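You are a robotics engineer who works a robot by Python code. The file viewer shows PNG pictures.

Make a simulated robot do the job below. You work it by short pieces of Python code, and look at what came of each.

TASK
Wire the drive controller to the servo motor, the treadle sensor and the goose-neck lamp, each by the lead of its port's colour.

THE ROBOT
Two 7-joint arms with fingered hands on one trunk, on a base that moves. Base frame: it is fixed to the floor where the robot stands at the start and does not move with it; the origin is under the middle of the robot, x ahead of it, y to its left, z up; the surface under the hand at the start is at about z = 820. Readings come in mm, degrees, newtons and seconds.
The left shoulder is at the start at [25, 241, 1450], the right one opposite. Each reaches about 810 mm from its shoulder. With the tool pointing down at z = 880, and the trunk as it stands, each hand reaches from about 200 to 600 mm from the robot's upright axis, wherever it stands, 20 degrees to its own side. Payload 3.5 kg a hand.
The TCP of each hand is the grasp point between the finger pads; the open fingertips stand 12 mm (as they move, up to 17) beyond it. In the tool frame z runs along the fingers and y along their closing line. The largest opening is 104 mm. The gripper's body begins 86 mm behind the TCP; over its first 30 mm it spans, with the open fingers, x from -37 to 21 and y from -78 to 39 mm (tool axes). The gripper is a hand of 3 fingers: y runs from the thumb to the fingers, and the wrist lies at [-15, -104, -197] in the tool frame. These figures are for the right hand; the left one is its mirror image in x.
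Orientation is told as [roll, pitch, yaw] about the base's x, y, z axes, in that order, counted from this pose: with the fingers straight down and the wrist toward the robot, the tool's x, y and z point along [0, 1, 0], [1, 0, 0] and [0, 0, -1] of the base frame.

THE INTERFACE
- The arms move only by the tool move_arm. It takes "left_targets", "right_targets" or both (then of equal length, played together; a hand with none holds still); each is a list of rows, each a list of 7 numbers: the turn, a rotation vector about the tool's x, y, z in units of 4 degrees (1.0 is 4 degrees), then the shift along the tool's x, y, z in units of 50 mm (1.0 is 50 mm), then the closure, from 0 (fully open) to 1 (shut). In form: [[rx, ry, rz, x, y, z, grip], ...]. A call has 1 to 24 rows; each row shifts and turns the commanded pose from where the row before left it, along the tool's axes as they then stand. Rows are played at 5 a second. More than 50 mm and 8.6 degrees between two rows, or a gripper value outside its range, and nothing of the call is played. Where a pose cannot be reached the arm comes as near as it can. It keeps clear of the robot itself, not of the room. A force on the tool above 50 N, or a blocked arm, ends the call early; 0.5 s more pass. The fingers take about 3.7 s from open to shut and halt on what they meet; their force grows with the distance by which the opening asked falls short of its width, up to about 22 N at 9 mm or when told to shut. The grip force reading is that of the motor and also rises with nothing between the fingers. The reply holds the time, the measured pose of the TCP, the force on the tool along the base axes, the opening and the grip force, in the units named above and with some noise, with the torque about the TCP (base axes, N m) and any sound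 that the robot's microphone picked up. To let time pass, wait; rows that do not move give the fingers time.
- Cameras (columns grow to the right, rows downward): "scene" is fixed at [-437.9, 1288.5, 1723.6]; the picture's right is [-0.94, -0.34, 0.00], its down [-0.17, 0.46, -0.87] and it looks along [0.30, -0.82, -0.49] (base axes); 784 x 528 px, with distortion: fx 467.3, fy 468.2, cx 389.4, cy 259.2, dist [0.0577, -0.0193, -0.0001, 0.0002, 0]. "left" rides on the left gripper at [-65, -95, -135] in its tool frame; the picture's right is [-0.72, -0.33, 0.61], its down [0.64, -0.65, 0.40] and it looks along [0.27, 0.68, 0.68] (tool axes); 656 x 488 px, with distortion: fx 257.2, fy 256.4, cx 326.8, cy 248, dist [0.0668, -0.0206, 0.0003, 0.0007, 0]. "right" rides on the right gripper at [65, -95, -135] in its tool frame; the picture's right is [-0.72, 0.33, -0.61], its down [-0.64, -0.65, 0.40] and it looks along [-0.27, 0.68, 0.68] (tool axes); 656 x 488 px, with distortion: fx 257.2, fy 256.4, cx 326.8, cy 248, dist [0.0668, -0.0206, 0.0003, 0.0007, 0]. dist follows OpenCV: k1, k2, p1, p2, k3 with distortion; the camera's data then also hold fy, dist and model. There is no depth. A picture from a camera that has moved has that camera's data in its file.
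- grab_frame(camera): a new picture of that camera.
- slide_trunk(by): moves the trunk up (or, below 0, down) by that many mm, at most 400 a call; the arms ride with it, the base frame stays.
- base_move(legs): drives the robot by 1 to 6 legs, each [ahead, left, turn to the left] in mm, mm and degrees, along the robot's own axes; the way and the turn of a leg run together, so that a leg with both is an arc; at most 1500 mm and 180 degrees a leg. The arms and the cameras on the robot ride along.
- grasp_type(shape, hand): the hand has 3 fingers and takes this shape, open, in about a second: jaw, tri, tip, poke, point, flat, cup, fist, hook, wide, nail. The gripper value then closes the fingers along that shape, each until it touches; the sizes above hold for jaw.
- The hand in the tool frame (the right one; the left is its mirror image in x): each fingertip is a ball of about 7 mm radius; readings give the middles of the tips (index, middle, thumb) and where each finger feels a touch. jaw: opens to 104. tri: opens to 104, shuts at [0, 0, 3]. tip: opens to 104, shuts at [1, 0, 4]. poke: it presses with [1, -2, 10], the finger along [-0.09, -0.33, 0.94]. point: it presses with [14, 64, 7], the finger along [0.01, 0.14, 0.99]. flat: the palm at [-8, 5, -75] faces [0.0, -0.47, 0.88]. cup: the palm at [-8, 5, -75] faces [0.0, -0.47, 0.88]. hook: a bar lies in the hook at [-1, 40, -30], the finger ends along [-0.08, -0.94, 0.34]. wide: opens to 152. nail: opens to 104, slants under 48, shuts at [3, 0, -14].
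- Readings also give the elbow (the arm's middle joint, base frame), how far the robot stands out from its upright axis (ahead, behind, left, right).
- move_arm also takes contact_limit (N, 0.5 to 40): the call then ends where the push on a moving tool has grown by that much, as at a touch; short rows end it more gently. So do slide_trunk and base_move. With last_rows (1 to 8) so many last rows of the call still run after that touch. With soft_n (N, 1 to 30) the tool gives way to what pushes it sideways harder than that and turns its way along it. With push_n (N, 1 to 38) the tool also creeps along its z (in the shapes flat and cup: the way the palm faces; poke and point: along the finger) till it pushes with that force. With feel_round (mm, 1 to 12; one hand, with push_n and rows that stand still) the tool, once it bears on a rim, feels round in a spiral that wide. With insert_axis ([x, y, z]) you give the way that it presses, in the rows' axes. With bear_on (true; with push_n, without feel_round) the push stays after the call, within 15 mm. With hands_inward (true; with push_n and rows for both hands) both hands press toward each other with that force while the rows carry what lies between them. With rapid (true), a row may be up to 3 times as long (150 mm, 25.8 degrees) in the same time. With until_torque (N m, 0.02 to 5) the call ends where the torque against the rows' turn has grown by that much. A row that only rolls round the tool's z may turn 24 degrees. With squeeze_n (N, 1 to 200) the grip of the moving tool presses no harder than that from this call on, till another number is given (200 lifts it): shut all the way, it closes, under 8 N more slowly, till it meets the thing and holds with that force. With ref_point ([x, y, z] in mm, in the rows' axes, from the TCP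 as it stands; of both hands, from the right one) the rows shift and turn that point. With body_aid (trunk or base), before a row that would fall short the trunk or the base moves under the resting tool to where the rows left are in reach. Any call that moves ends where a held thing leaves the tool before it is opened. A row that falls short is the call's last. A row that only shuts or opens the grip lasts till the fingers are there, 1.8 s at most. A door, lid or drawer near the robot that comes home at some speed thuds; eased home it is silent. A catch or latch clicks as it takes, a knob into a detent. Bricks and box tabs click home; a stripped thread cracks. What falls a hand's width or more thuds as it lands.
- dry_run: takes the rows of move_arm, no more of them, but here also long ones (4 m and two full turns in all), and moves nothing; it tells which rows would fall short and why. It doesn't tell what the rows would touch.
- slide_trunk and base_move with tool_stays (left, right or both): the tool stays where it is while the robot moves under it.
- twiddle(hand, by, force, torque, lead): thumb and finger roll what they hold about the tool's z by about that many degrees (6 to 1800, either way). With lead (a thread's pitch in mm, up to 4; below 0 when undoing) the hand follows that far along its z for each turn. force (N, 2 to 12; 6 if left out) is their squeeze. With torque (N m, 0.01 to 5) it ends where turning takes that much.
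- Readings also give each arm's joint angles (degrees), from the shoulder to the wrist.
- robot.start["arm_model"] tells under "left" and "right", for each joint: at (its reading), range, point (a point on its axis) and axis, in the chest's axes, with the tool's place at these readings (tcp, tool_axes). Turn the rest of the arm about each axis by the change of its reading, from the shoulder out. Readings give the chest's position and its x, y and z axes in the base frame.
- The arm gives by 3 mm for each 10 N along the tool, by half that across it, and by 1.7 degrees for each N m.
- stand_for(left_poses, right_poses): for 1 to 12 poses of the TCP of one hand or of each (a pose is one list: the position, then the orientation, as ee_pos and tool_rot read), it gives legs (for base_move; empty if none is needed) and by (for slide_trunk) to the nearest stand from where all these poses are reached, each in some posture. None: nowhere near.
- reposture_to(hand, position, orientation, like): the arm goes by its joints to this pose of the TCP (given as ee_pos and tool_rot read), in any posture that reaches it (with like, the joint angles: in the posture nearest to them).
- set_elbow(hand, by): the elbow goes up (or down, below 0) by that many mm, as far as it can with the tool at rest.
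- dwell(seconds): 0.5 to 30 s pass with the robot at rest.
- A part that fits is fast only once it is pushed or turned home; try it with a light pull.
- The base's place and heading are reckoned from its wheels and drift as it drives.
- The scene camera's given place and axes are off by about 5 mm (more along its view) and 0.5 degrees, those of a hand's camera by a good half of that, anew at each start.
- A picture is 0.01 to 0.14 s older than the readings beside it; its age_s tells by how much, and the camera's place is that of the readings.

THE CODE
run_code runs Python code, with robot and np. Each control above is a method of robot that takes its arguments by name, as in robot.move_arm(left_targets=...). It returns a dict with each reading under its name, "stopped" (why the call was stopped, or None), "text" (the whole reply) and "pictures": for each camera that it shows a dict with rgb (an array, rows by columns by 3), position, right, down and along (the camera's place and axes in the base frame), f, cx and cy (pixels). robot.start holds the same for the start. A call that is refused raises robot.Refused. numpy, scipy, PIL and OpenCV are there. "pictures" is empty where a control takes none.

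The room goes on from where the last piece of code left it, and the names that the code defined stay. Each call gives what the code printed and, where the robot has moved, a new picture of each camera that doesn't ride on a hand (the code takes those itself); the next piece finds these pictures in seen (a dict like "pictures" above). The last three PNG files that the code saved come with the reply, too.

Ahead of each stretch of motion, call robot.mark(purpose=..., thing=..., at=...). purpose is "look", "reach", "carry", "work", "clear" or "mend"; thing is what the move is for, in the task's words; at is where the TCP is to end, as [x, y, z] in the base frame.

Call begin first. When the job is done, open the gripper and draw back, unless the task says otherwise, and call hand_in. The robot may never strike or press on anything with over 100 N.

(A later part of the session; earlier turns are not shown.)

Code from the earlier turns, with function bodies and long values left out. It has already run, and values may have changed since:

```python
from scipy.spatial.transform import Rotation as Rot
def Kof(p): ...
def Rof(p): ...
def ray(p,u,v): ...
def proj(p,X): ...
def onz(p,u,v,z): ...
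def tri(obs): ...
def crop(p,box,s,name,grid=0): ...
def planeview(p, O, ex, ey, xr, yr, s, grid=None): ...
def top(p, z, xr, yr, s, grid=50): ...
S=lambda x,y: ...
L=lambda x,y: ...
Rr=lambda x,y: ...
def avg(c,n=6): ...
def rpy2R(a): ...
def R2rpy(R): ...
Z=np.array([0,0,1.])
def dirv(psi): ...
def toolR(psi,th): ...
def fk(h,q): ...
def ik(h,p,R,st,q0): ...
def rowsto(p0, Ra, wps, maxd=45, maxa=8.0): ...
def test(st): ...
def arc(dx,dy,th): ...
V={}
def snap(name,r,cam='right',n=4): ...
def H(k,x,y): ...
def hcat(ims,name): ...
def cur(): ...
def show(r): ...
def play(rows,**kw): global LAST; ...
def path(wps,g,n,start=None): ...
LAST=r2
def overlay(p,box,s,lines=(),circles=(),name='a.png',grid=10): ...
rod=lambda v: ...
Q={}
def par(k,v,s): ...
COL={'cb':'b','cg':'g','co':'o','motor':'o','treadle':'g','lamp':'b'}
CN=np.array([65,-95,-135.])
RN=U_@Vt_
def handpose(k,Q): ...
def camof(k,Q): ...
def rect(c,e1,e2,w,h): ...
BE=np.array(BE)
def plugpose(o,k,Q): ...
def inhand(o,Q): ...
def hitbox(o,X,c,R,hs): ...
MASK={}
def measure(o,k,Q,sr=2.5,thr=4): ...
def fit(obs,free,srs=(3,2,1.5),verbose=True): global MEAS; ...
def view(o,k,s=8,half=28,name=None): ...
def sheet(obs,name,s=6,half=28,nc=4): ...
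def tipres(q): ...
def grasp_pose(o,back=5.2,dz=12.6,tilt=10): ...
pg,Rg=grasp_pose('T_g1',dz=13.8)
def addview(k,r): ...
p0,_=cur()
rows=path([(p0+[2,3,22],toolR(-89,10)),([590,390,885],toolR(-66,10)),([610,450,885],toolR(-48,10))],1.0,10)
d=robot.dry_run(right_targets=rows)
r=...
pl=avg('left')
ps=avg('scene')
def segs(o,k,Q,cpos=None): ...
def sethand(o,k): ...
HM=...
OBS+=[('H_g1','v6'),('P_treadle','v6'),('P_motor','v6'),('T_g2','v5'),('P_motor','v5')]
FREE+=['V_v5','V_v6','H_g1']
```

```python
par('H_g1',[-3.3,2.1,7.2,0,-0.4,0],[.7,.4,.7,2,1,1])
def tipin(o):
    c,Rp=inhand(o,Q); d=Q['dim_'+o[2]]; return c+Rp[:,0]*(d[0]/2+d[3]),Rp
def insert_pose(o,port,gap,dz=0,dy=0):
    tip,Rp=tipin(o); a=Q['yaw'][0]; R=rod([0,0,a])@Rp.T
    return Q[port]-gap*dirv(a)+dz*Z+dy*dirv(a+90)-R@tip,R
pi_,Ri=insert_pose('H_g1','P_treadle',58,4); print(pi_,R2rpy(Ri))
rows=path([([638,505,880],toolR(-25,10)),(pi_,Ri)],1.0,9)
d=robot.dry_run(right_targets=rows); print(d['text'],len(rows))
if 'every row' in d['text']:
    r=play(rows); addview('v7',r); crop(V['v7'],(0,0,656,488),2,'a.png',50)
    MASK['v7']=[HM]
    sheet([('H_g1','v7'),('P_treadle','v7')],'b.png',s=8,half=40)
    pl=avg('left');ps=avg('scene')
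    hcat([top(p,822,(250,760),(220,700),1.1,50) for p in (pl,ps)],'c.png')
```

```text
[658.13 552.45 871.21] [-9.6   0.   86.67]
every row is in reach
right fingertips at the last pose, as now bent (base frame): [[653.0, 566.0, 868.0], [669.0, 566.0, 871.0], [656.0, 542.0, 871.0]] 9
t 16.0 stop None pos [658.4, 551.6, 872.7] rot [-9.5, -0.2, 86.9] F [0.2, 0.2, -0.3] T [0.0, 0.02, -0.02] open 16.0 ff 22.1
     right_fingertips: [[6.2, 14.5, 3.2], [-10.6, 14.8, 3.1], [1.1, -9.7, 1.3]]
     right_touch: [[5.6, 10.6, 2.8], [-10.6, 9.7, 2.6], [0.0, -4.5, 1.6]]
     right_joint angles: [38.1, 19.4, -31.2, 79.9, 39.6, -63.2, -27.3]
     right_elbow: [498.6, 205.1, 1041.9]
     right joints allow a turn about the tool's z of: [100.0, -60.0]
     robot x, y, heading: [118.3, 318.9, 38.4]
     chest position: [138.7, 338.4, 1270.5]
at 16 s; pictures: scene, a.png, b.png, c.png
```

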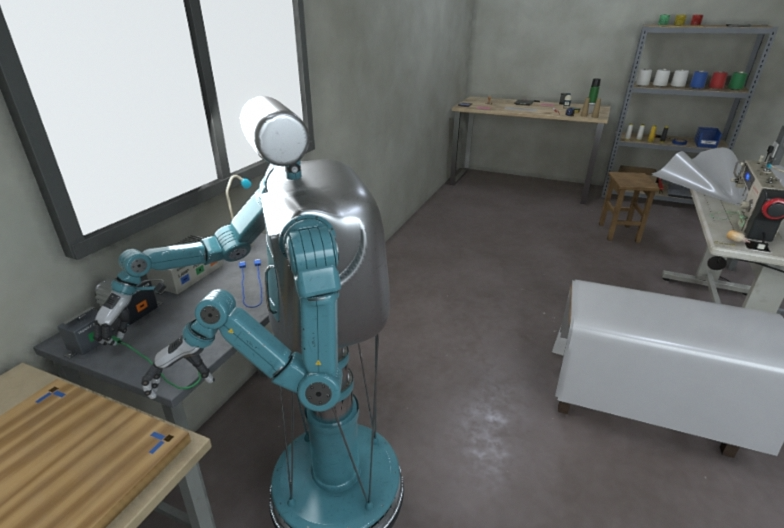

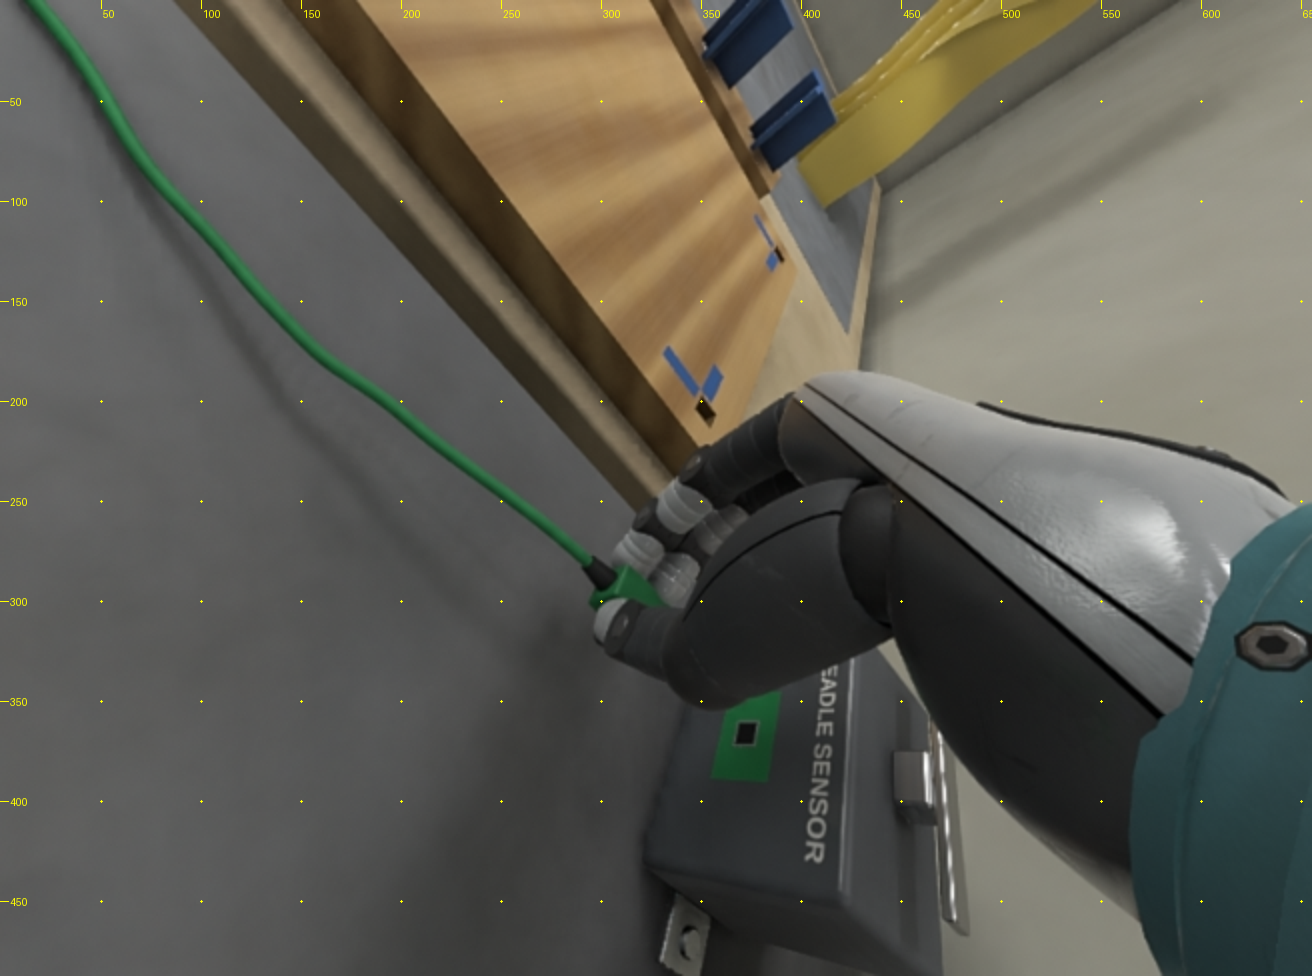

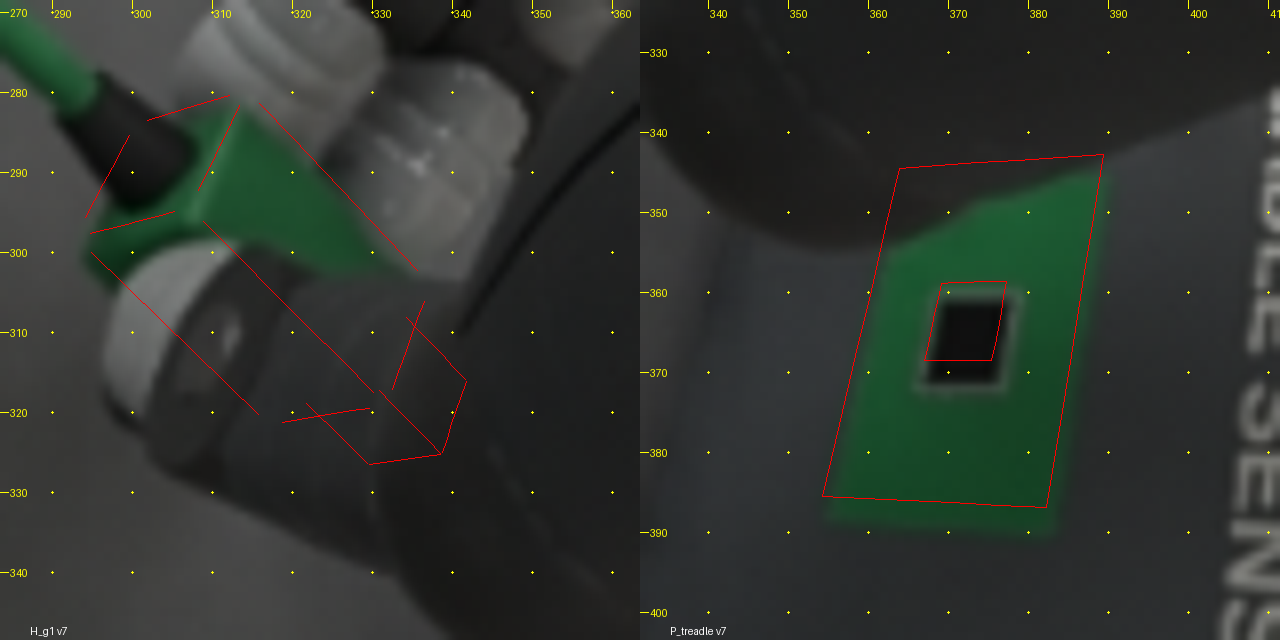

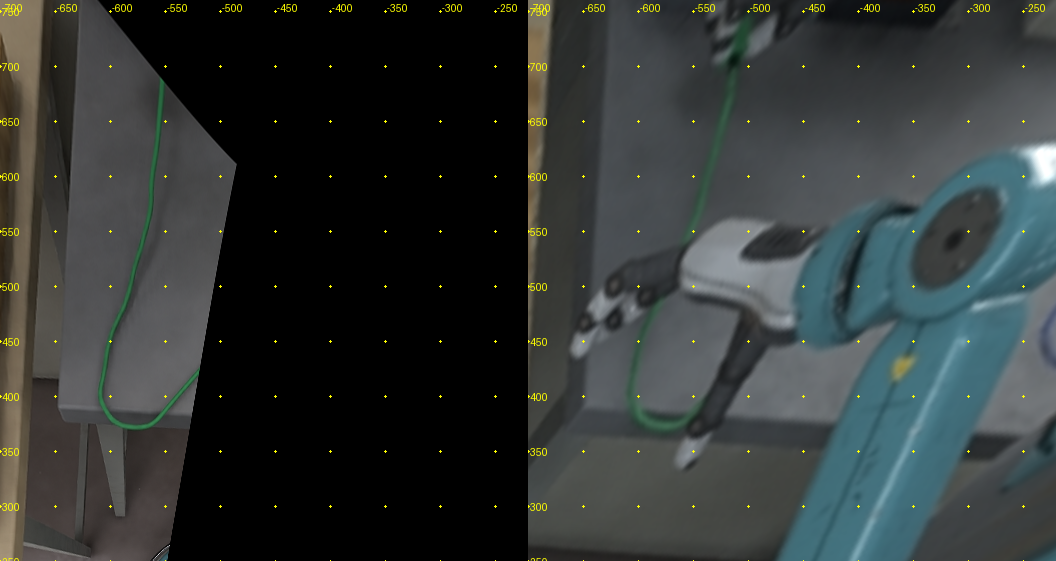

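```python
OBS+=[('H_g1','v7'),('P_treadle','v7')]; FREE+=['V_v7']
for k in ['v3','v4','v5','v6','v7']: par('V_'+k,np.zeros(6),[.6,.6,.6,.08,.08,.08])
Q['V_v7'][:3]=[-1,1.5,0]
Qs={}
for MODE in ['cam','tcp']:
    fit(OBS,FREE,srs=(4,2.5,1.5),verbose=2); Qs[MODE]={k:v.copy() for k,v in Q.items()}
    print(MODE,insert_pose('H_g1','P_treadle',0)[0]-handpose('v7',Q)[0])
for k in ['v1','v2','v3','v4','v5','v6','v7']:
    MODE='cam';a=handpose(k,{});MODE='tcp';b=handpose(k,{}); print(k,b[0],a[0]-b[0],np.degrees(Rot.from_matrix(a[1]@b[1].T).as_rotvec()))
sheet([('H_g1','v7'),('P_treadle','v7')],'b.png',s=8,half=40)
```

```text
cost 186.6 n 1045
  cam [-0.85  0.82  1.78 -0.31 -0.48  0.06] +- [0.52 0.47 0.53 0.1  0.1  0.15]
  tz [819.98] +- [0.28]
  patch [35.97 26.1 ] +- [0.08 0.06]
  yaw [-3.25] +- [0.25]
  dim_g [28.13 14.33 15.56  9.63  7.96  9.1   2.37] +- [0.18 0.14 0.16 0.17 0.08 0.33 0.27]
  hole_g [8.42 8.17] +- [0.23 0.26]
  hole_b [18.    4.45] +- [2.   0.31]
  hole_o [14.58  6.4 ] +- [0.19 0.1 ]
  T_g1 [554.96 319.32 -90.61] +- [0.52 0.45 0.34]
  T_g2 [498.93 319.85 -90.67] +- [0.51 0.46 0.19]
  P_cb [727.44 208.56 860.37] +- [1.2  0.95 1.22]
  P_motor [734.09 389.27 862.82] +- [0.8  0.62 0.55]
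  P_treadle [744.63 548.14 862.17] +- [0.9  0.68 0.77]
  V_v1 [ 0.29 -0.82  0.3  -0.15 -0.01  0.01] +- [0.58 0.57 0.59 0.08 0.08 0.07]
  V_v2 [ 0.19  0.55 -0.37  0.08  0.08 -0.02] +- [0.44 0.47 0.55 0.09 0.09 0.07]
  V_v3 [-0.    0.98 -0.03 -0.03  0.05 -0.01] +- [0.32 0.33 0.31 0.07 0.06 0.05]
  V_v4 [ 0.13 -0.41 -0.64  0.01 -0.04  0.08] +- [0.33 0.33 0.3  0.07 0.06 0.05]
  V_v5 [-0.49 -0.08  0.29  0.   -0.07 -0.05] +- [0.33 0.33 0.3  0.07 0.06 0.05]
  V_v6 [-0.23 -0.17  0.17  0.02 -0.01 -0.01] +- [0.48 0.34 0.37 0.08 0.08 0.07]
  H_g1 [-2.32  1.89  7.52 -2.25  0.61 -0.05] +- [0.36 0.33 0.49 1.53 0.56 0.57]
  V_v7 [ 0.15 -0.03 -0.01 -0.   -0.   -0.  ] +- [0.54 0.51 0.49 0.08 0.08 0.08]
  {'T_g1@v1': (23, 0.14), 'T_g1@v2': (46, 0.17), 'T_g1@v3': (41, 0.16), 'T_g2@v1': (31, 0.08), 'T_g2@v2': (25, 0.06), 'T_g2@v3': (78, 0.11), 'P_cb@v1': (31, 0.12), 'P_cb@v2': (52, 0.06), 'P_motor@v3': (62, 0.04), 'P_treadle@v1': (15, 0.16), 'T_g1@v4': (37, 0.5), 'T_g2@v4': (94, 0.16), 'P_motor@v4': (77, 0.03), 'H_g1@v6': (25, 0.42), 'P_treadle@v6': (37, 0.05), 'P_motor@v6': (31, 0.06), 'T_g2@v5': (89, 0.16), 'P_motor@v5': (77, 0.03), 'H_g1@v7': (25, 0.3), 'P_treadle@v7': (59, 0.12)}
cam [58.25 -4.46 -3.96]
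cost 188.7 n 1051
  cam [-0.66  1.03  1.51 -0.26 -0.45  0.19] +- [0.51 0.47 0.53 0.1  0.1  0.15]
  tz [819.94] +- [0.28]
  patch [35.99 26.14] +- [0.08 0.06]
  yaw [-3.29] +- [0.26]
  dim_g [28.06 14.3  15.63  9.6   7.94  9.1   2.42] +- [0.18 0.13 0.16 0.17 0.07 0.32 0.26]
  hole_g [8.46 8.21] +- [0.24 0.26]
  hole_b [18.    4.45] +- [2.   0.31]
  hole_o [14.58  6.41] +- [0.19 0.1 ]
  T_g1 [554.18 319.69 -90.82] +- [0.52 0.44 0.33]
  T_g2 [498.33 320.31 -90.8 ] +- [0.51 0.46 0.19]
  P_cb [727.16 208.09 859.01] +- [1.2  0.95 1.23]
  P_motor [733.95 388.87 861.97] +- [0.79 0.62 0.55]
  P_treadle [744.76 548.3  861.21] +- [0.9  0.68 0.77]
  V_v1 [ 0.08 -0.25 -0.4  -0.07  0.06  0.03] +- [0.58 0.57 0.59 0.08 0.08 0.07]
  V_v2 [-0.22 -0.05  0.17  0.02  0.08  0.01] +- [0.44 0.47 0.55 0.09 0.09 0.07]
  V_v3 [-0.6  -0.85 -0.54 -0.03  0.06 -0.04] +- [0.32 0.32 0.31 0.07 0.06 0.05]
  V_v4 [ 0.13  0.65  0.01 -0.01 -0.06  0.07] +- [0.33 0.33 0.3  0.07 0.06 0.05]
  V_v5 [ 0.07  0.86  0.31 -0.01 -0.06 -0.01] +- [0.33 0.33 0.3  0.07 0.06 0.05]
  V_v6 [ 0.37 -0.68  0.49  0.03 -0.03 -0.05] +- [0.48 0.34 0.37 0.08 0.08 0.07]
  H_g1 [-2.58  1.87  7.54 -2.97 -0.34 -0.79] +- [0.37 0.33 0.49 1.37 0.63 0.61]
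  V_v7 [ 0.05  0.33 -0.2   0.   -0.    0.  ] +- [0.54 0.51 0.5  0.08 0.08 0.08]
  {'T_g1@v1': (24, 0.15), 'T_g1@v2': (46, 0.16), 'T_g1@v3': (42, 0.19), 'T_g2@v1': (31, 0.11), 'T_g2@v2': (25, 0.08), 'T_g2@v3': (80, 0.14), 'P_cb@v1': (31, 0.12), 'P_cb@v2': (52, 0.06), 'P_motor@v3': (62, 0.04), 'P_treadle@v1': (15, 0.14), 'T_g1@v4': (39, 0.54), 'T_g2@v4': (95, 0.16), 'P_motor@v4': (77, 0.02), 'H_g1@v6': (25, 0.39), 'P_treadle@v6': (37, 0.05), 'P_motor@v6': (30, 0.07), 'T_g2@v5': (90, 0.16), 'P_motor@v5': (77, 0.03), 'H_g1@v7': (25, 0.29), 'P_treadle@v7': (58, 0.1)}
tcp [58.82 -4.34 -4.4 ]
v1 [ 500.4  461.8 1197.7] [ 0.24  1.2  -0.13] [-0.05  0.17 -0.04]
v2 [ 503.1  460.4 1012.6] [-0.81 -0.79  2.06] [0. 0. 0.]
v3 [552.3 326.7 874.4] [-0.25 -1.91  0.  ] [ 0.04 -0.09 -0.01]
v4 [554.  324.1 833.3] [0.33 1.27 1.46] [-0.01 -0.04 -0.08]
v5 [554.1 324.2 833.7] [0.96 1.   0.65] [-0.01 -0.08  0.03]
v6 [609.3 452.8 884.7] [ 1.49 -1.04  0.68] [ 0.15 -0.04  0.06]
v7 [658.4 551.6 872.7] [0.39 0.42 0.33] [ 0.08  0.01 -0.11]
at 16 s; pictures: b.png
```

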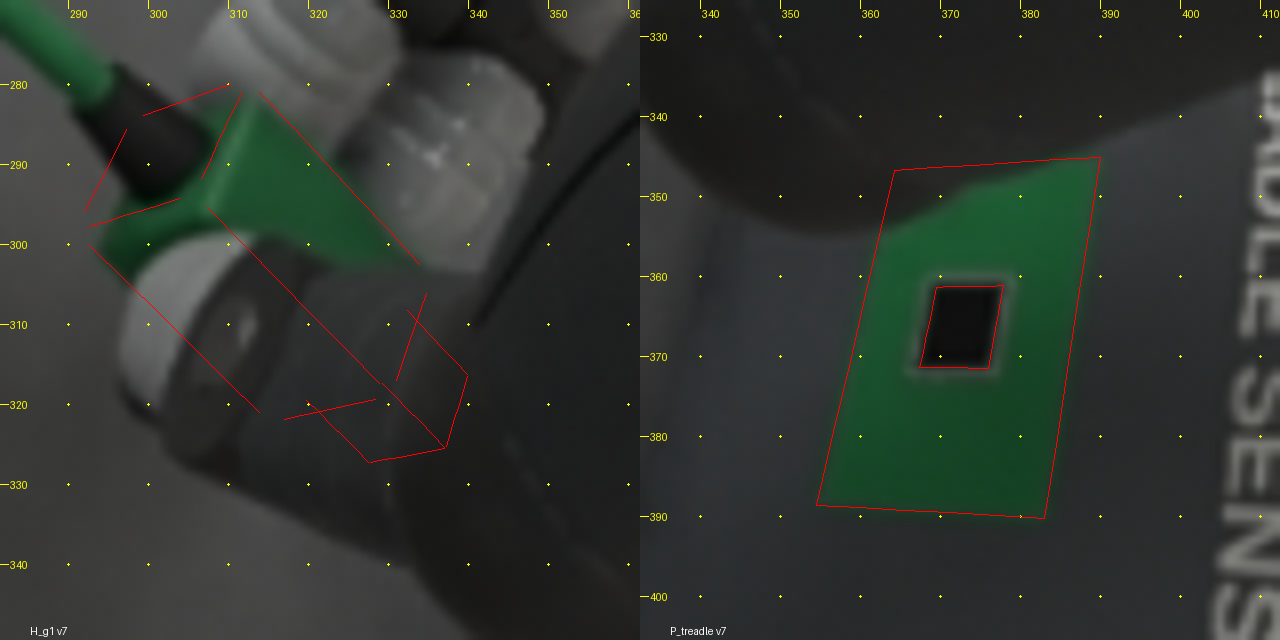

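```python
def handpose(k,Q):
    p=V[k]
    if 'hp' not in p:
        R=Rof(p).T@RN; t=p['position']-R@CN
        p['hp']=((t+p['tp'])/2,Rot.from_matrix(np.array([R,p['tR']])).mean().as_matrix())
    t,R=p['hp']
    if 'V_'+k in Q:
        e=Q['V_'+k]; t=t+e[:3]; R=rod(e[3:])@R
    return t,R
for k in ['v1','v2','v3','v4','v5','v6','v7']: par('V_'+k,np.zeros(6),[.4,.4,.4,.06,.06,.06])
def addview(k,r,mask=None):
    global KV
    snap(k,r); par('V_'+k,np.zeros(6),[.4,.4,.4,.06,.06,.06]); KV=k
    if mask: MASK[k]=[mask]
par('H_g1',[-3.0,2.1,7.2,0,-0.2,0],[.7,.4,.5,.7,.7,.7])
fit(OBS,FREE,srs=(2.5,1.5),verbose=2)
pi_,Ri=insert_pose('H_g1','P_treadle',3); print(pi_,R2rpy(Ri))
r=play(path([(pi_,Ri)],1.0,6,start=handpose('v7',Q))); addview('v8',r,HM)
print(handpose('v8',Q)[0]-pi_)
crop(V['v8'],(0,0,656,488),2,'a.png',50)
def face(k,port,xr=(-50,60),yr=(-45,50),s=6): return planeview(camof(k,Q),Q[port],dirv(Q['yaw'][0]-90),Z,xr,yr,s,10)
hcat([face(k,'P_treadle') for k in ['v7','v8']],'b.png')
```

```text
cost 184.6 n 1043
  cam [-0.58  0.98  1.65 -0.26 -0.52  0.14] +- [0.41 0.37 0.44 0.07 0.07 0.12]
  tz [819.95] +- [0.27]
  patch [35.99 26.14] +- [0.07 0.06]
  yaw [-3.22] +- [0.24]
  dim_g [28.11 14.31 15.61  9.65  7.97  9.13  2.37] +- [0.17 0.13 0.16 0.17 0.08 0.33 0.26]
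  hole_g [8.45 8.21] +- [0.24 0.26]
  hole_b [18.    4.51] +- [2.   0.31]
  hole_o [14.58  6.41] +- [0.19 0.1 ]
  T_g1 [554.67 319.39 -90.68] +- [0.41 0.37 0.32]
  T_g2 [498.7  319.98 -90.76] +- [0.39 0.37 0.16]
  P_cb [727.12 208.35 860.22] +- [0.95 0.79 0.97]
  P_motor [734.28 388.95 862.28] +- [0.73 0.51 0.5 ]
  P_treadle [745.02 548.28 861.43] +- [0.77 0.59 0.67]
  V_v1 [ 0.09 -0.38  0.06 -0.08  0.01  0.02] +- [0.35 0.35 0.37 0.05 0.05 0.05]
  V_v2 [-0.05  0.35 -0.21  0.05  0.04 -0.  ] +- [0.28 0.3  0.35 0.05 0.05 0.05]
  V_v3 [-0.22 -0.01 -0.23 -0.02  0.05 -0.02] +- [0.22 0.23 0.23 0.06 0.05 0.04]
  V_v4 [ 0.18  0.07 -0.19  0.   -0.03  0.06] +- [0.22 0.23 0.22 0.05 0.05 0.04]
  V_v5 [-0.14  0.3   0.36  0.01 -0.06 -0.03] +- [0.22 0.23 0.22 0.06 0.05 0.04]
  V_v6 [ 0.09 -0.37  0.27  0.02 -0.02 -0.03] +- [0.34 0.24 0.26 0.06 0.06 0.06]
  H_g1 [-2.15  1.83  7.35 -0.44  0.57  0.05] +- [0.34 0.32 0.4  0.67 0.49 0.47]
  V_v7 [ 0.02  0.08 -0.13 -0.    0.   -0.  ] +- [0.37 0.36 0.35 0.06 0.06 0.06]
  {'T_g1@v1': (23, 0.15), 'T_g1@v2': (46, 0.17), 'T_g1@v3': (41, 0.17), 'T_g2@v1': (30, 0.08), 'T_g2@v2': (24, 0.06), 'T_g2@v3': (78, 0.12), 'P_cb@v1': (31, 0.12), 'P_cb@v2': (52, 0.06), 'P_motor@v3': (62, 0.04), 'P_treadle@v1': (15, 0.15), 'T_g1@v4': (37, 0.55), 'T_g2@v4': (93, 0.16), 'P_motor@v4': (77, 0.03), 'H_g1@v6': (26, 0.43), 'P_treadle@v6': (37, 0.04), 'P_motor@v6': (31, 0.06), 'T_g2@v5': (88, 0.16), 'P_motor@v5': (77, 0.03), 'H_g1@v7': (27, 0.36), 'P_treadle@v7': (58, 0.11)}
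[714.8  548.1  868.25] [-10.57  -0.44  86.73]
t 17.6 stop None pos [713.8, 548.7, 866.5] rot [-10.1, -0.6, 86.8] F [0.4, 0.2, 0.8] T [0.0, 0.01, 0.01] open 16.1 ff 22.0
     right_fingertips: [[6.2, 14.5, 3.2], [-11.0, 14.0, 3.5], [1.1, -9.7, 1.3]]
     right_touch: [[6.3, 9.3, 3.3], [-10.9, 9.6, 2.7], [0.7, -5.2, 2.3]]
     right_joint angles: [44.4, 18.8, -29.8, 65.3, 45.9, -58.5, -38.1]
     right_elbow: [513.9, 222.2, 1061.0]
     right joints allow a turn about the tool's z of: [130.0, -40.0]
     robot x, y, heading: [118.3, 318.9, 38.4]
     chest position: [138.7, 338.4, 1270.5]
[-1.    1.07 -1.03]
at 18 s; pictures: scene, a.png, b.png
```

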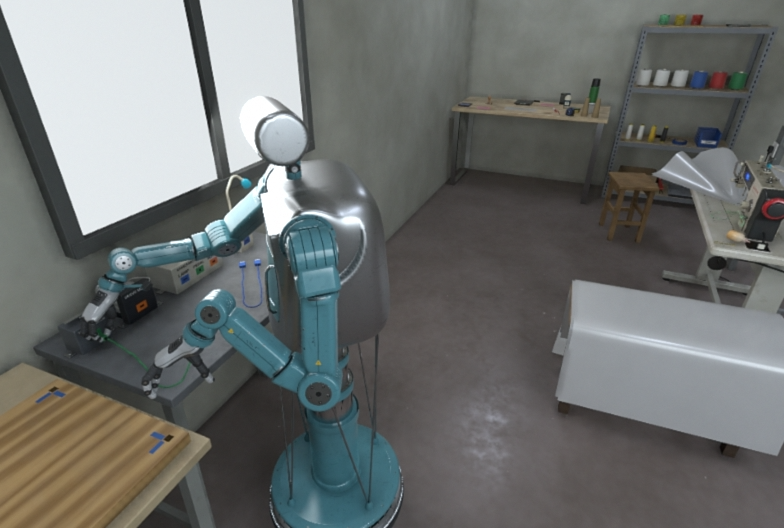

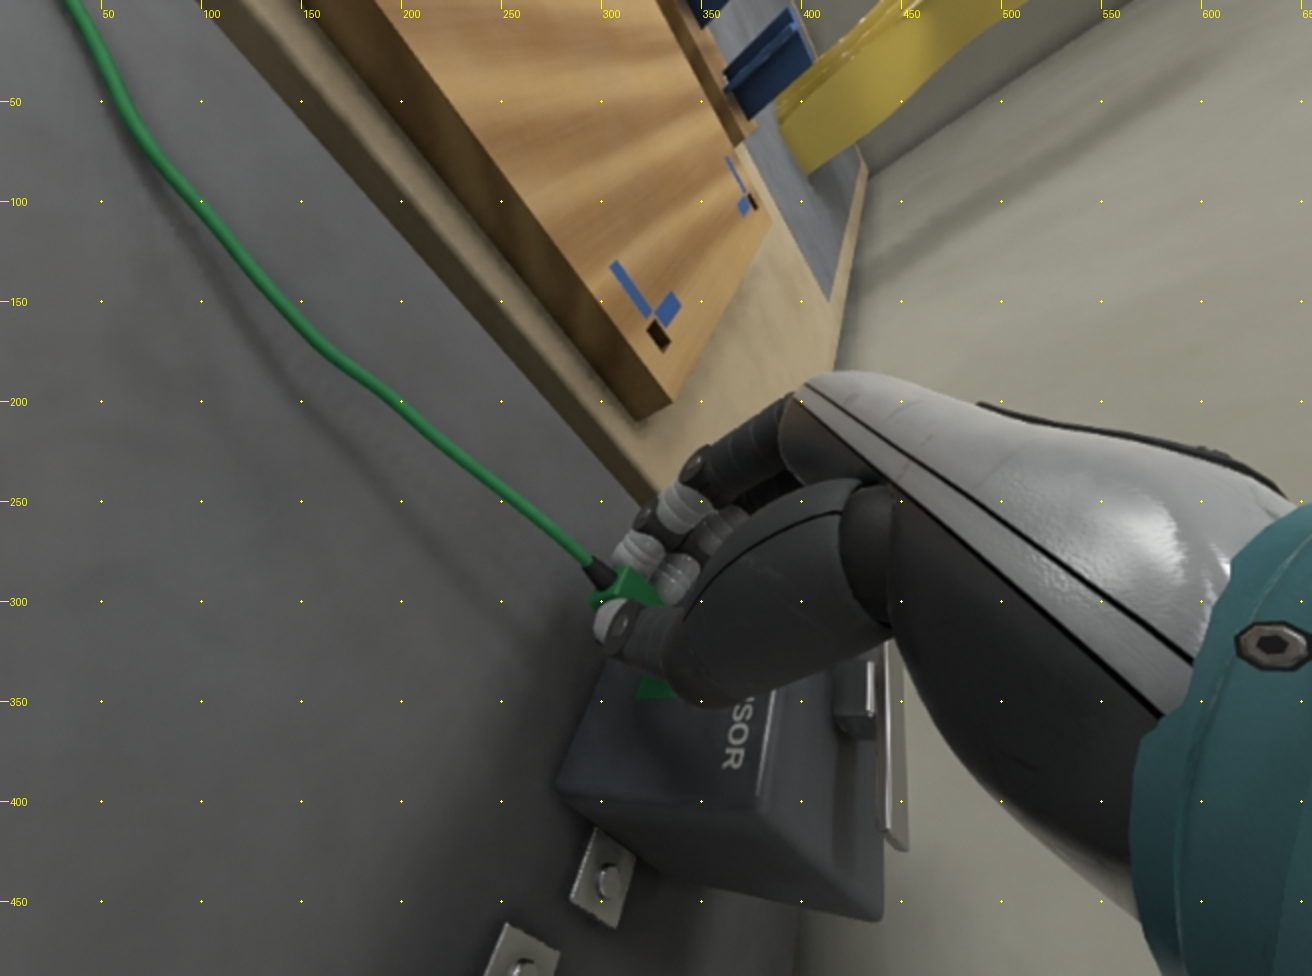

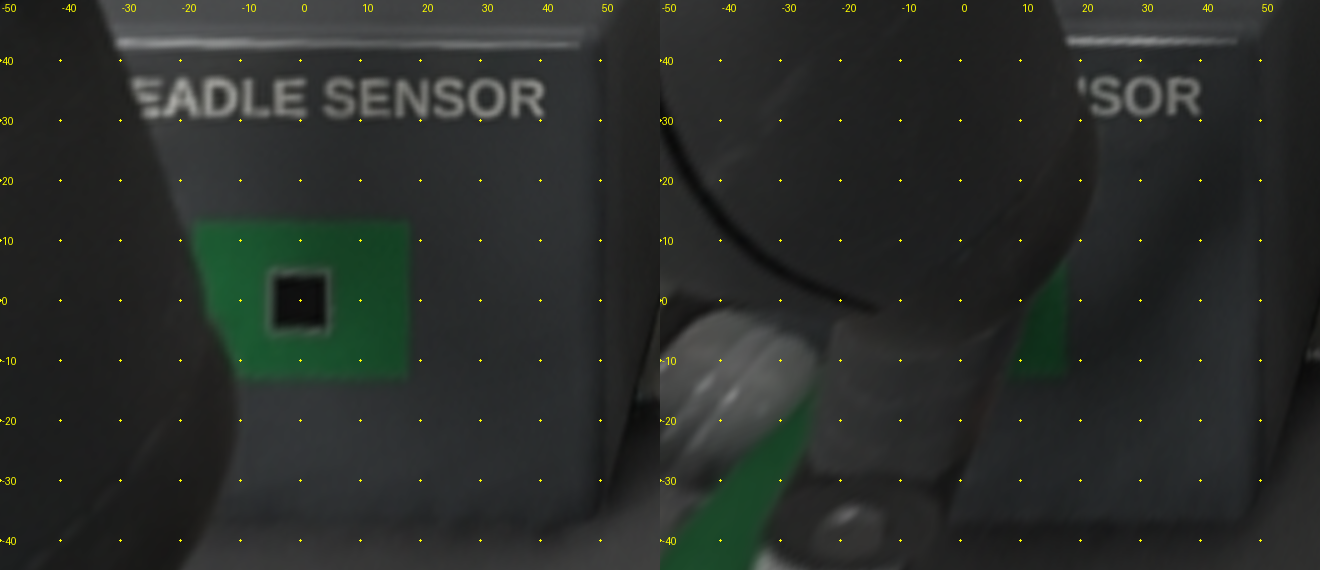

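```python
def tiperr(o,port,k):
    t,R=handpose(k,Q); tip,Rp=tipin(o); Rp0=rod([0,0,Q['yaw'][0]])
    return Rp0.T@(t+R@tip-Q[port]), np.degrees(Rot.from_matrix(Rp0.T@R@Rp).as_rotvec())
fit([('P_treadle','v8')],['V_v8'],srs=(2.5,1.5),verbose=2); print(tiperr('H_g1','P_treadle','v8'))
robot.mark(purpose='work',thing='green plug into the treadle sensor',at=[float(x) for x in insert_pose('H_g1','P_treadle',-9.5)[0]])
w=[(*insert_pose('H_g1','P_treadle',g),1.0) for g in (3,1.5,0,-1,-2,-3,-4)]
r=play(rowsto(*handpose('v8',Q),w),contact_limit=5); addview('v9',r,HM)
print(tiperr('H_g1','P_treadle','v9'))
hcat([face('v9','P_treadle'),view('H_g1','v9',8,36)],'b.png')
```

```text
cost 2.4 n 26
  V_v8 [-0.02 -0.31 -0.18  0.    0.   -0.  ] +- [0.3  0.23 0.34 0.06 0.06 0.06]
  {'P_treadle@v8': (16, 0.17)}
(array([-4.12,  0.75, -1.44]), array([0.16, 0.49, 0.08]))
t 19.2 stop stopped in row 6 (right hand): the force on the tool changed by as much as was asked; the commanded pose now lies on the row's line, as far along as the tool got pos [716.4, 549.0, 867.0] rot [-10.5, -0.5, 87.0] F [-1.6, -0.3, -0.1] T [-0.03, 0.04, 0.02] open 16.0 ff 21.6
     right_fingertips: [[6.2, 14.5, 3.2], [-10.4, 14.5, 2.7], [1.8, -9.9, 0.9]]
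     right_touch: [[6.2, 10.0, 2.2], [-9.9, 8.7, 3.5], [2.6, -4.5, 2.0]]
     right_joint angles: [44.8, 18.9, -30.0, 65.1, 45.7, -58.6, -38.3]
     right_elbow: [516.0, 221.2, 1061.6]
     right joints allow a turn about the tool's z of: [130.0, -40.0]
     robot x, y, heading: [118.4, 318.9, 38.4]
     chest position: [138.5, 338.4, 1270.6]
     stopped in row 6 (right hand): the force on the tool changed by as much as was asked; the commanded pose now lies on the row's line, as far along as the tool got
(array([-1.5 ,  0.53, -0.25]), array([-0.01,  0.06,  0.23]))
at 19 s; pictures: scene, b.png
```

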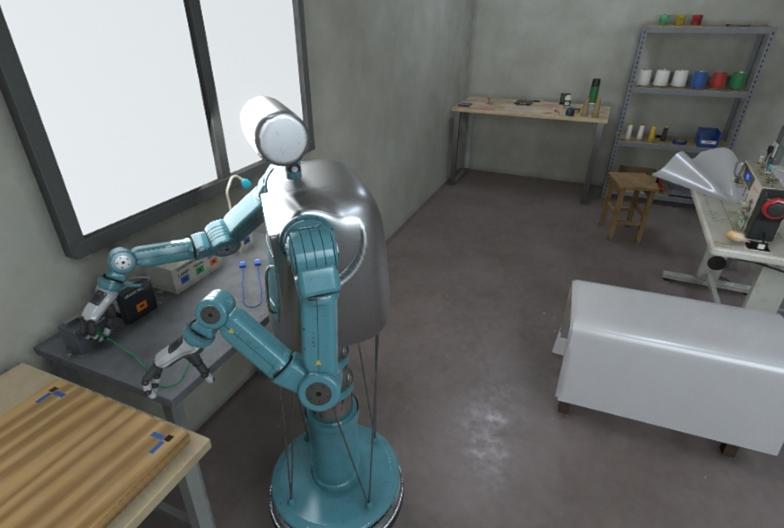

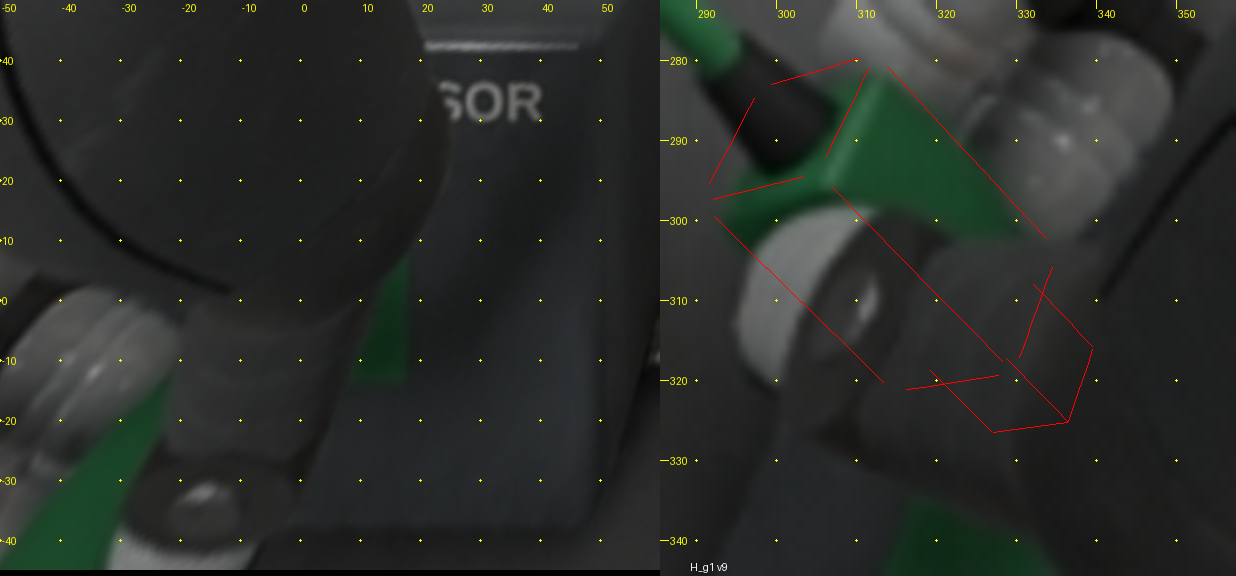

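```python
def axis_tool(): return [float(x) for x in cur()[1].T@dirv(Q['yaw'][0])]
r=play([[0,0,0,0,0,0,1.0]]*2,push_n=12,feel_round=2.5,insert_axis=axis_tool()); addview('v10',r,HM)
print(tiperr('H_g1','P_treadle','v10'))
hcat([face('v10','P_treadle'),view('H_g1','v10',8,36)],'b.png')
```

```text
t 25.3 stop stopped in row 2 (right hand): it sank and bears again, or is held from two sides; the commanded pose is now the measured one pos [721.4, 549.9, 866.1] rot [-9.7, -0.2, 86.8] F [-4.3, -0.2, 1.1] T [0.06, 0.01, -0.05] open 15.9 ff 21.9
     right_mean force: [-4.79, 0.1, 0.0]
     right_fingertips: [[6.4, 13.1, 3.1], [-11.1, 12.6, 2.5], [1.2, -10.7, 1.1]]
     right_touch: [[6.1, 9.0, 2.7], [-9.5, 7.4, 3.1], [0.2, -6.2, 2.4]]
     right_joint angles: [46.6, 17.9, -29.8, 61.1, 47.0, -58.2, -40.2]
     right_elbow: [521.0, 233.9, 1070.4]
     right joints allow a turn about the tool's z of: [120.0, -30.0]
     the right tool went since the first touch: [5.5, 3.1, -1.3]
     robot x, y, heading: [118.4, 318.9, 38.4]
     chest position: [137.8, 338.0, 1270.3]
     stopped in row 2 (right hand): it sank and bears again, or is held from two sides; the commanded pose is now the measured one
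(array([ 4.46,  3.26, -1.73]), array([-0.15,  0.86,  0.08]))
at 25 s; pictures: scene, b.png
```

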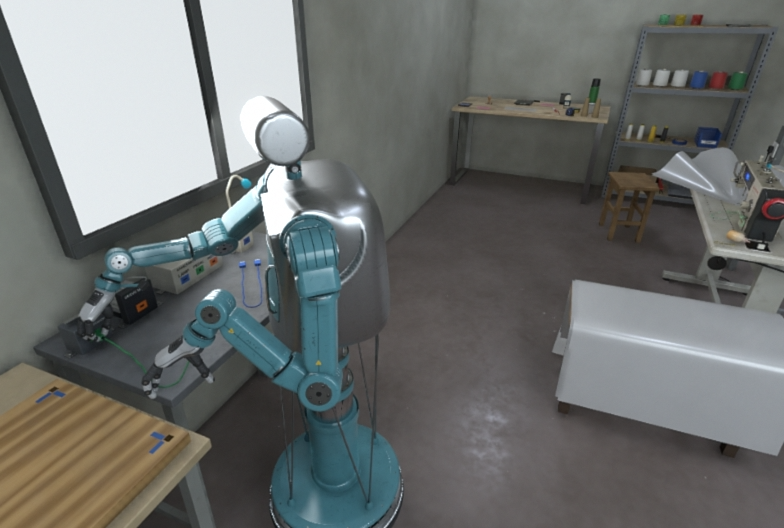

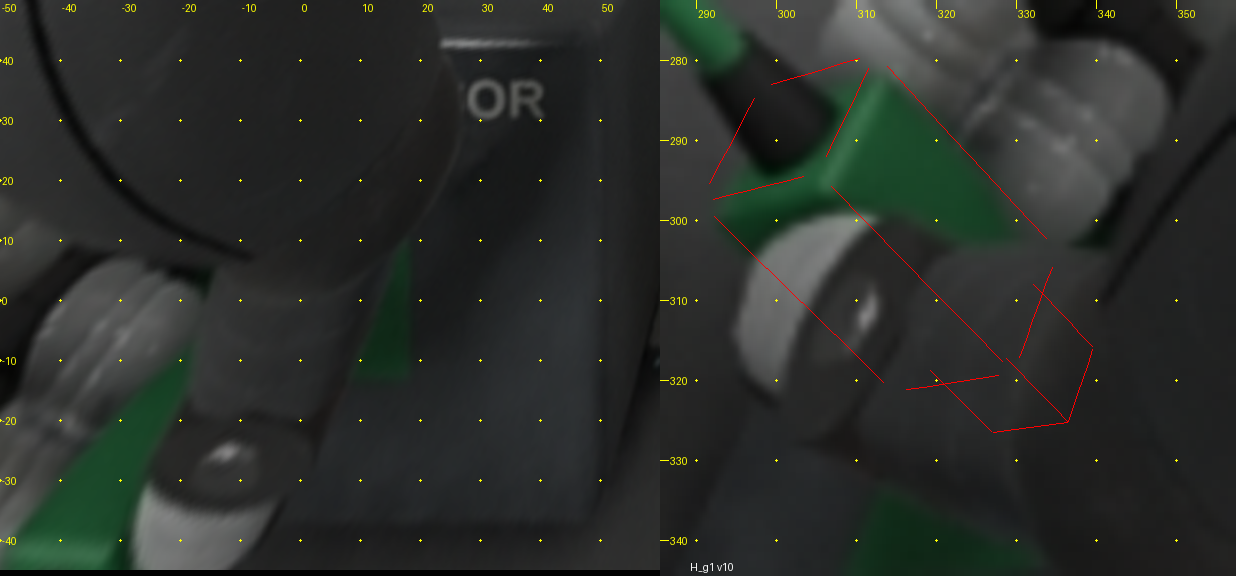

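```python
def bright(p,g=2.2):
    q=dict(p); q['rgb']=np.clip(p['rgb'].astype(float)*g,0,255).astype(np.uint8); return q
hcat([crop(bright(V[k]),(275,262,350,352),6,None,10) for k in ['v8','v9','v10']],'a.png')
for k in ['v9','v10']:
    fit([('P_treadle',k)],['V_'+k],srs=(2.5,1.5),verbose=2); print(tiperr('H_g1','P_treadle',k), V[k]['hp'][0],V[k]['tp'])
for k,y in [('v8',2.0),('v9',2.0),('v10',0.7)]:
    par('H_gx',[-2.2,y,7.35,0,0.3,0],[1.5,.3,1,2,2,4]); fit([('H_gx',k)],['H_gx'],srs=(3,2,1.5)); print(k,tiperr('H_gx','P_treadle',k))
crop(bright(avg('scene'),1.6),(50,290,150,370),10,'b.png')
```

```text
cost 1.4 n 24
  V_v9 [ 0.19 -0.04  0.14 -0.   -0.    0.  ] +- [0.31 0.24 0.35 0.06 0.06 0.06]
  {'P_treadle@v9': (14, 0.12)}
(array([-1.31,  0.5 , -0.11]), array([-0.01,  0.06,  0.23])) [716.33 548.44 868.02] [716.4 549.  867. ]
cost 1.7 n 27
  V_v10 [ 0.04  0.09 -0.01  0.    0.   -0.  ] +- [0.29 0.24 0.35 0.06 0.06 0.06]
  {'P_treadle@v10': (17, 0.18)}
(array([ 4.5 ,  3.35, -1.74]), array([-0.15,  0.86,  0.07])) [722.54 550.91 866.93] [721.4 549.9 866.1]
cost 15.1 n 38
  H_gx [-2.09  1.95  7.54 -0.6   2.05  0.33] +- [0.28 0.28 0.39 1.75 0.95 0.93]
  {'H_gx@v8': (28, 0.43)}
v8 (array([-4.16,  0.99, -2.24]), array([0.  , 1.97, 0.36]))
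cost 15.6 n 38
  H_gx [-2.61  1.87  7.98  1.01 -0.42 -3.39] +- [0.28 0.28 0.39 1.7  0.99 0.98]
  {'H_gx@v9': (28, 0.4)}
v9 (array([-0.79, -0.89, -0.25]), array([ 1.46, -0.91, -3.21]))
cost 12.6 n 36
  H_gx [-2.35  0.71  7.03 -0.27 -0.84 -5.29] +- [0.24 0.28 0.4  1.78 0.93 0.94]
  {'H_gx@v10': (26, 0.38)}
v10 (array([ 4.54,  0.02, -0.81]), array([ 0.01, -0.53, -5.27]))
at 25 s; pictures: a.png, b.png
```

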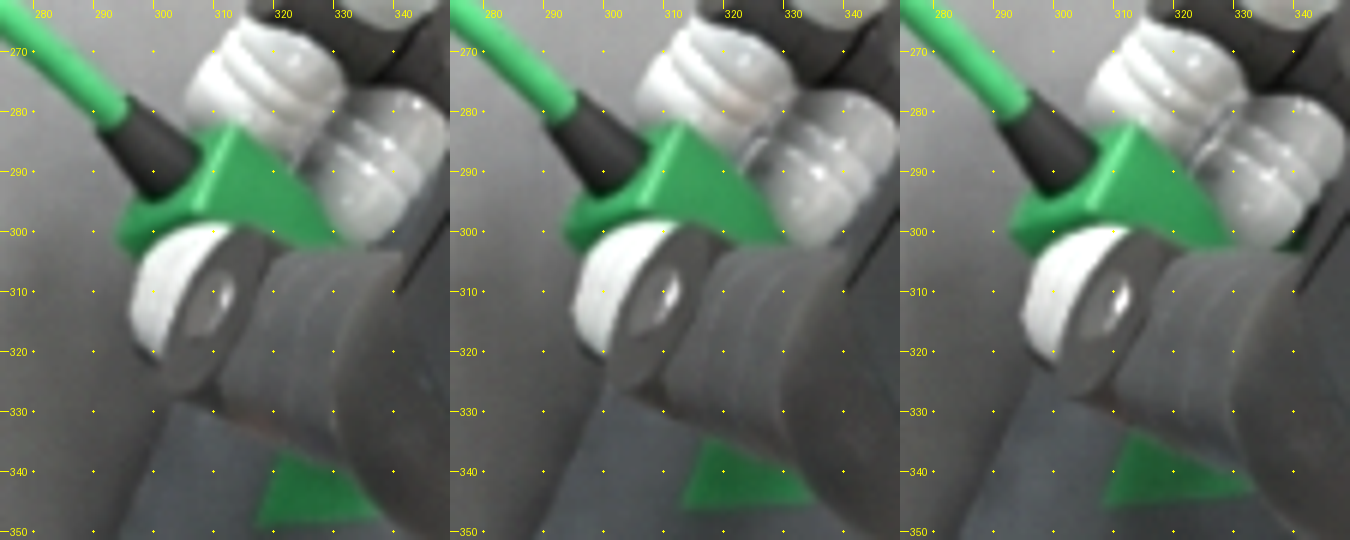

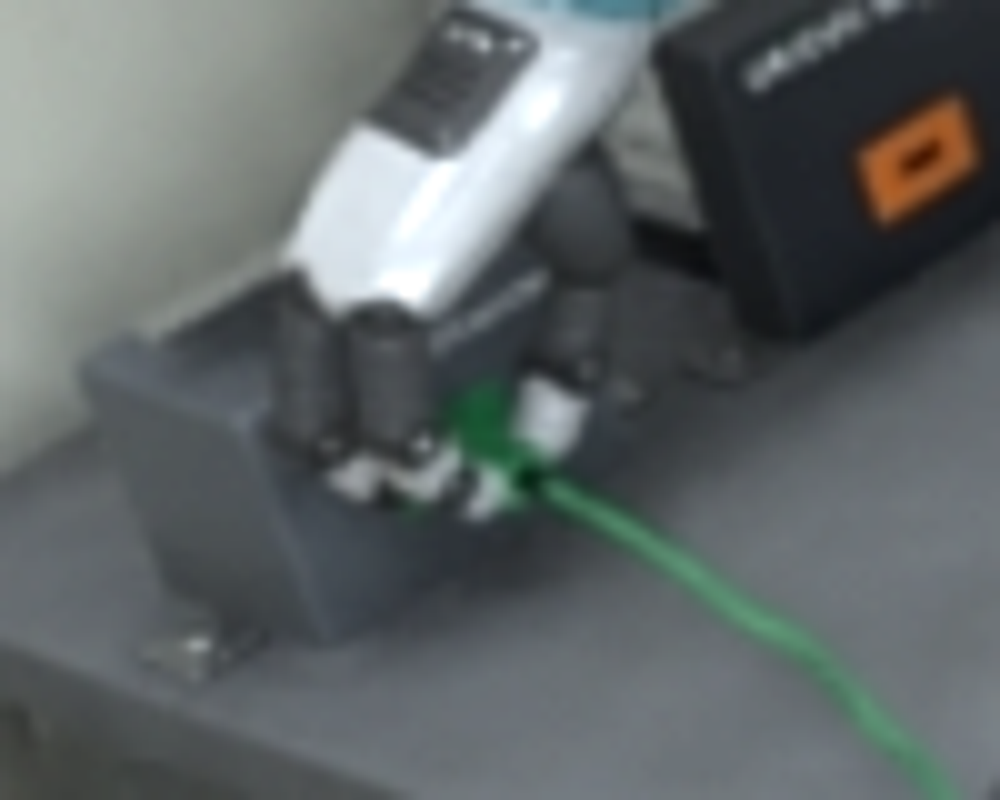

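```python
def rel(steps,g=1.0):
    # cumulative offsets (along port axis, left, up)
    p,R=cur(); B=rod([0,0,Q['yaw'][0]])
    return rowsto(p,R,[(p+B@np.array(s,float),R,g) for s in steps])
r=play(rel([(0,-1.3,.4),(0.5,-2.6,.8),(2,-2.8,.8),(3.5,-2.8,.8),(5,-2.8,.8),(6.5,-2.8,.8),(8,-2.8,.8),(9,-2.8,.8),(10,-2.8,.8)]),contact_limit=16); addview('v11',r,HM)
def check(o,port,k,y=None):
    fit([(port,k)],['V_'+k],srs=(2.5,1.5),verbose=0); print('rigid',tiperr(o,port,k))
    f=np.array(LAST['right_fingertips']); y=(f[0,1]*.45+f[1,1]*.55+f[2,1])/2-.4
    x='H_'+o[2]+'x'; v=Q[o].copy(); v[1]=y; par(x,v,[2,.3,1,2,2,4]); fit([(x,k)],[x],srs=(3,2,1.5),verbose=0); print('seen',Q[x],tiperr(x,port,k))
    hcat([face(k,port),view(x,k,8,36),crop(bright(V[k],1.6),(275,262,350,352),6,None,10)],'b.png')
check('H_g1','P_treadle','v11')
```

```text
t 27.4 stop None pos [726.9, 550.7, 866.6] rot [-9.4, -0.3, 87.0] F [-12.4, 1.2, -0.3] T [0.0, 0.01, 0.05] open 16.0 ff 22.2
     right_fingertips: [[6.4, 13.1, 3.1], [-11.1, 12.6, 2.5], [1.9, -10.8, 0.9]]
     right_touch: [[5.1, 9.2, 3.7], [-10.6, 9.4, 2.5], [1.7, -6.8, 1.9]]
     right_joint angles: [47.6, 17.8, -29.4, 58.8, 48.5, -58.0, -42.3]
     right_elbow: [523.1, 233.7, 1074.6]
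     right joints allow a turn about the tool's z of: [120.0, -30.0]
     robot x, y, heading: [118.4, 318.9, 38.4]
     chest position: [136.9, 338.6, 1271.3]
     heard: snap
rigid (array([ 9.46,  2.35, -1.36]), array([-0.17,  1.18,  0.26]))
seen [-2.08  0.66  6.95  0.18 -3.44 -6.3 ] (array([ 9.17, -1.45,  0.66]), array([ 0.42, -2.82, -6.1 ]))
at 27 s; pictures: scene, b.png
```

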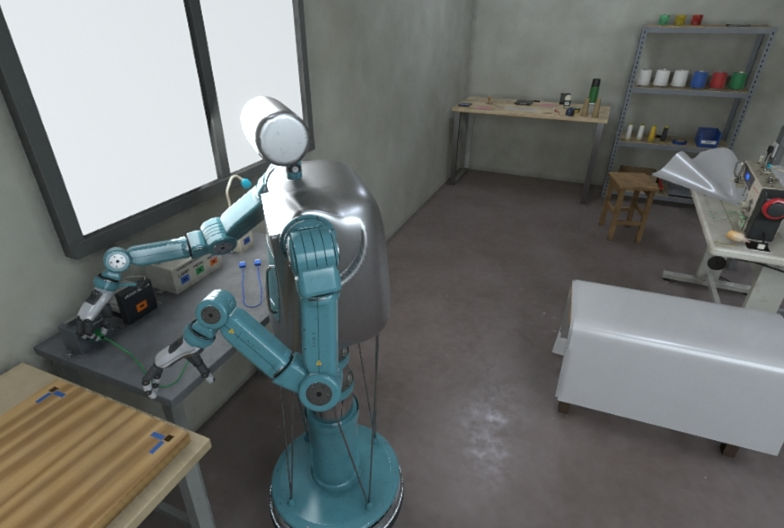

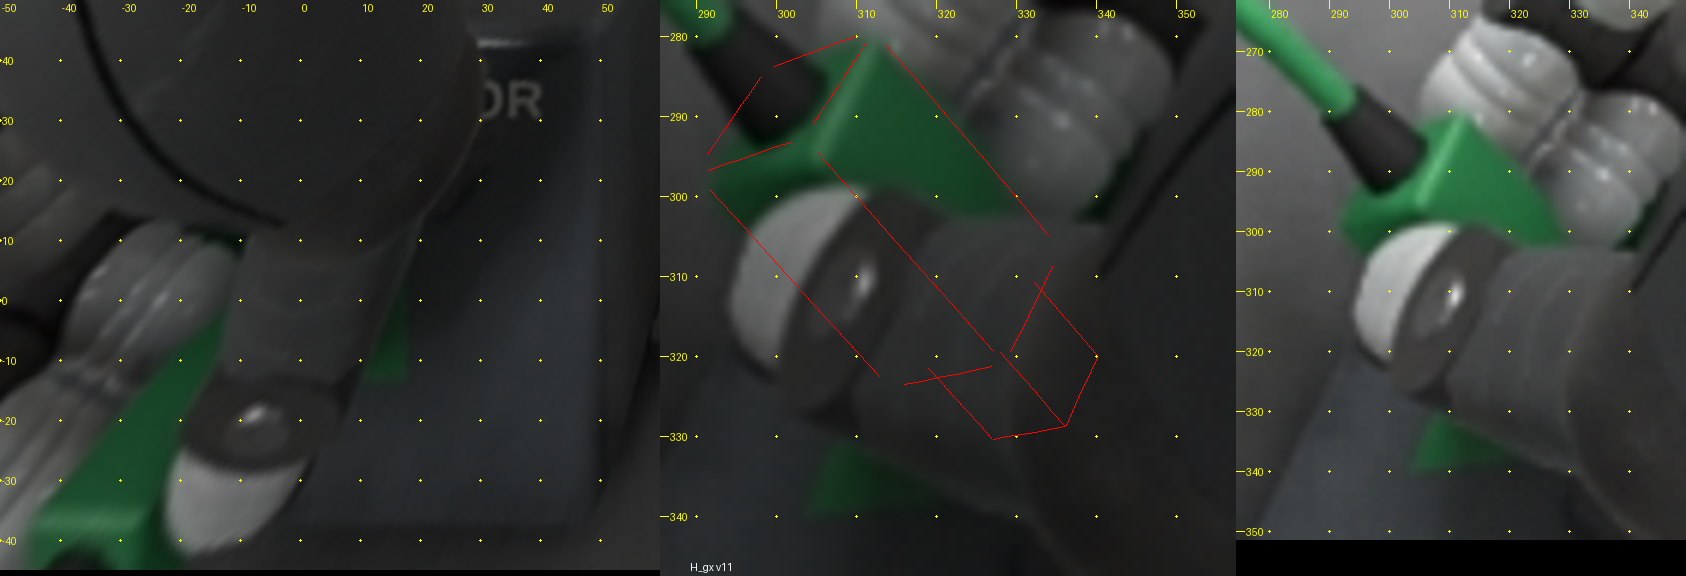

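```python
r=play(rel([(-2,0,0),(-4,0,0),(-5.5,0,0),(-6.5,0,0)])+[[0,0,0,0,0,0,1.0]]*2); addview('v12',r,HM)
check('H_g1','P_treadle','v12')
```

```text
t 28.7 stop None pos [726.9, 549.3, 867.2] rot [-9.7, -0.3, 86.6] F [-3.5, 1.8, -2.2] T [-0.02, -0.01, 0.0] open 15.9 ff 21.8
     right_mean force: [-2.88, 2.57, -1.07]
     right_fingertips: [[6.4, 13.1, 3.1], [-11.1, 14.7, 3.2], [0.2, -10.5, 0.3]]
     right_touch: [[5.8, 9.6, 3.7], [-10.3, 9.2, 3.2], [0.1, -6.3, 2.1]]
     right_joint angles: [46.8, 18.2, -29.5, 60.7, 47.6, -58.1, -40.9]
     right_elbow: [521.2, 230.2, 1069.9]
     right joints allow a turn about the tool's z of: [120.0, -30.0]
     robot x, y, heading: [118.4, 319.0, 38.4]
     chest position: [138.4, 338.0, 1270.0]
rigid (array([ 8.45,  1.55, -1.47]), array([-0.13,  0.96, -0.04]))
seen [-2.39  1.32  7.35 -0.3   1.16 -1.88] (array([ 8.67,  0.25, -1.67]), array([ 0.01,  1.56, -1.97]))
at 29 s; pictures: scene, b.png
```

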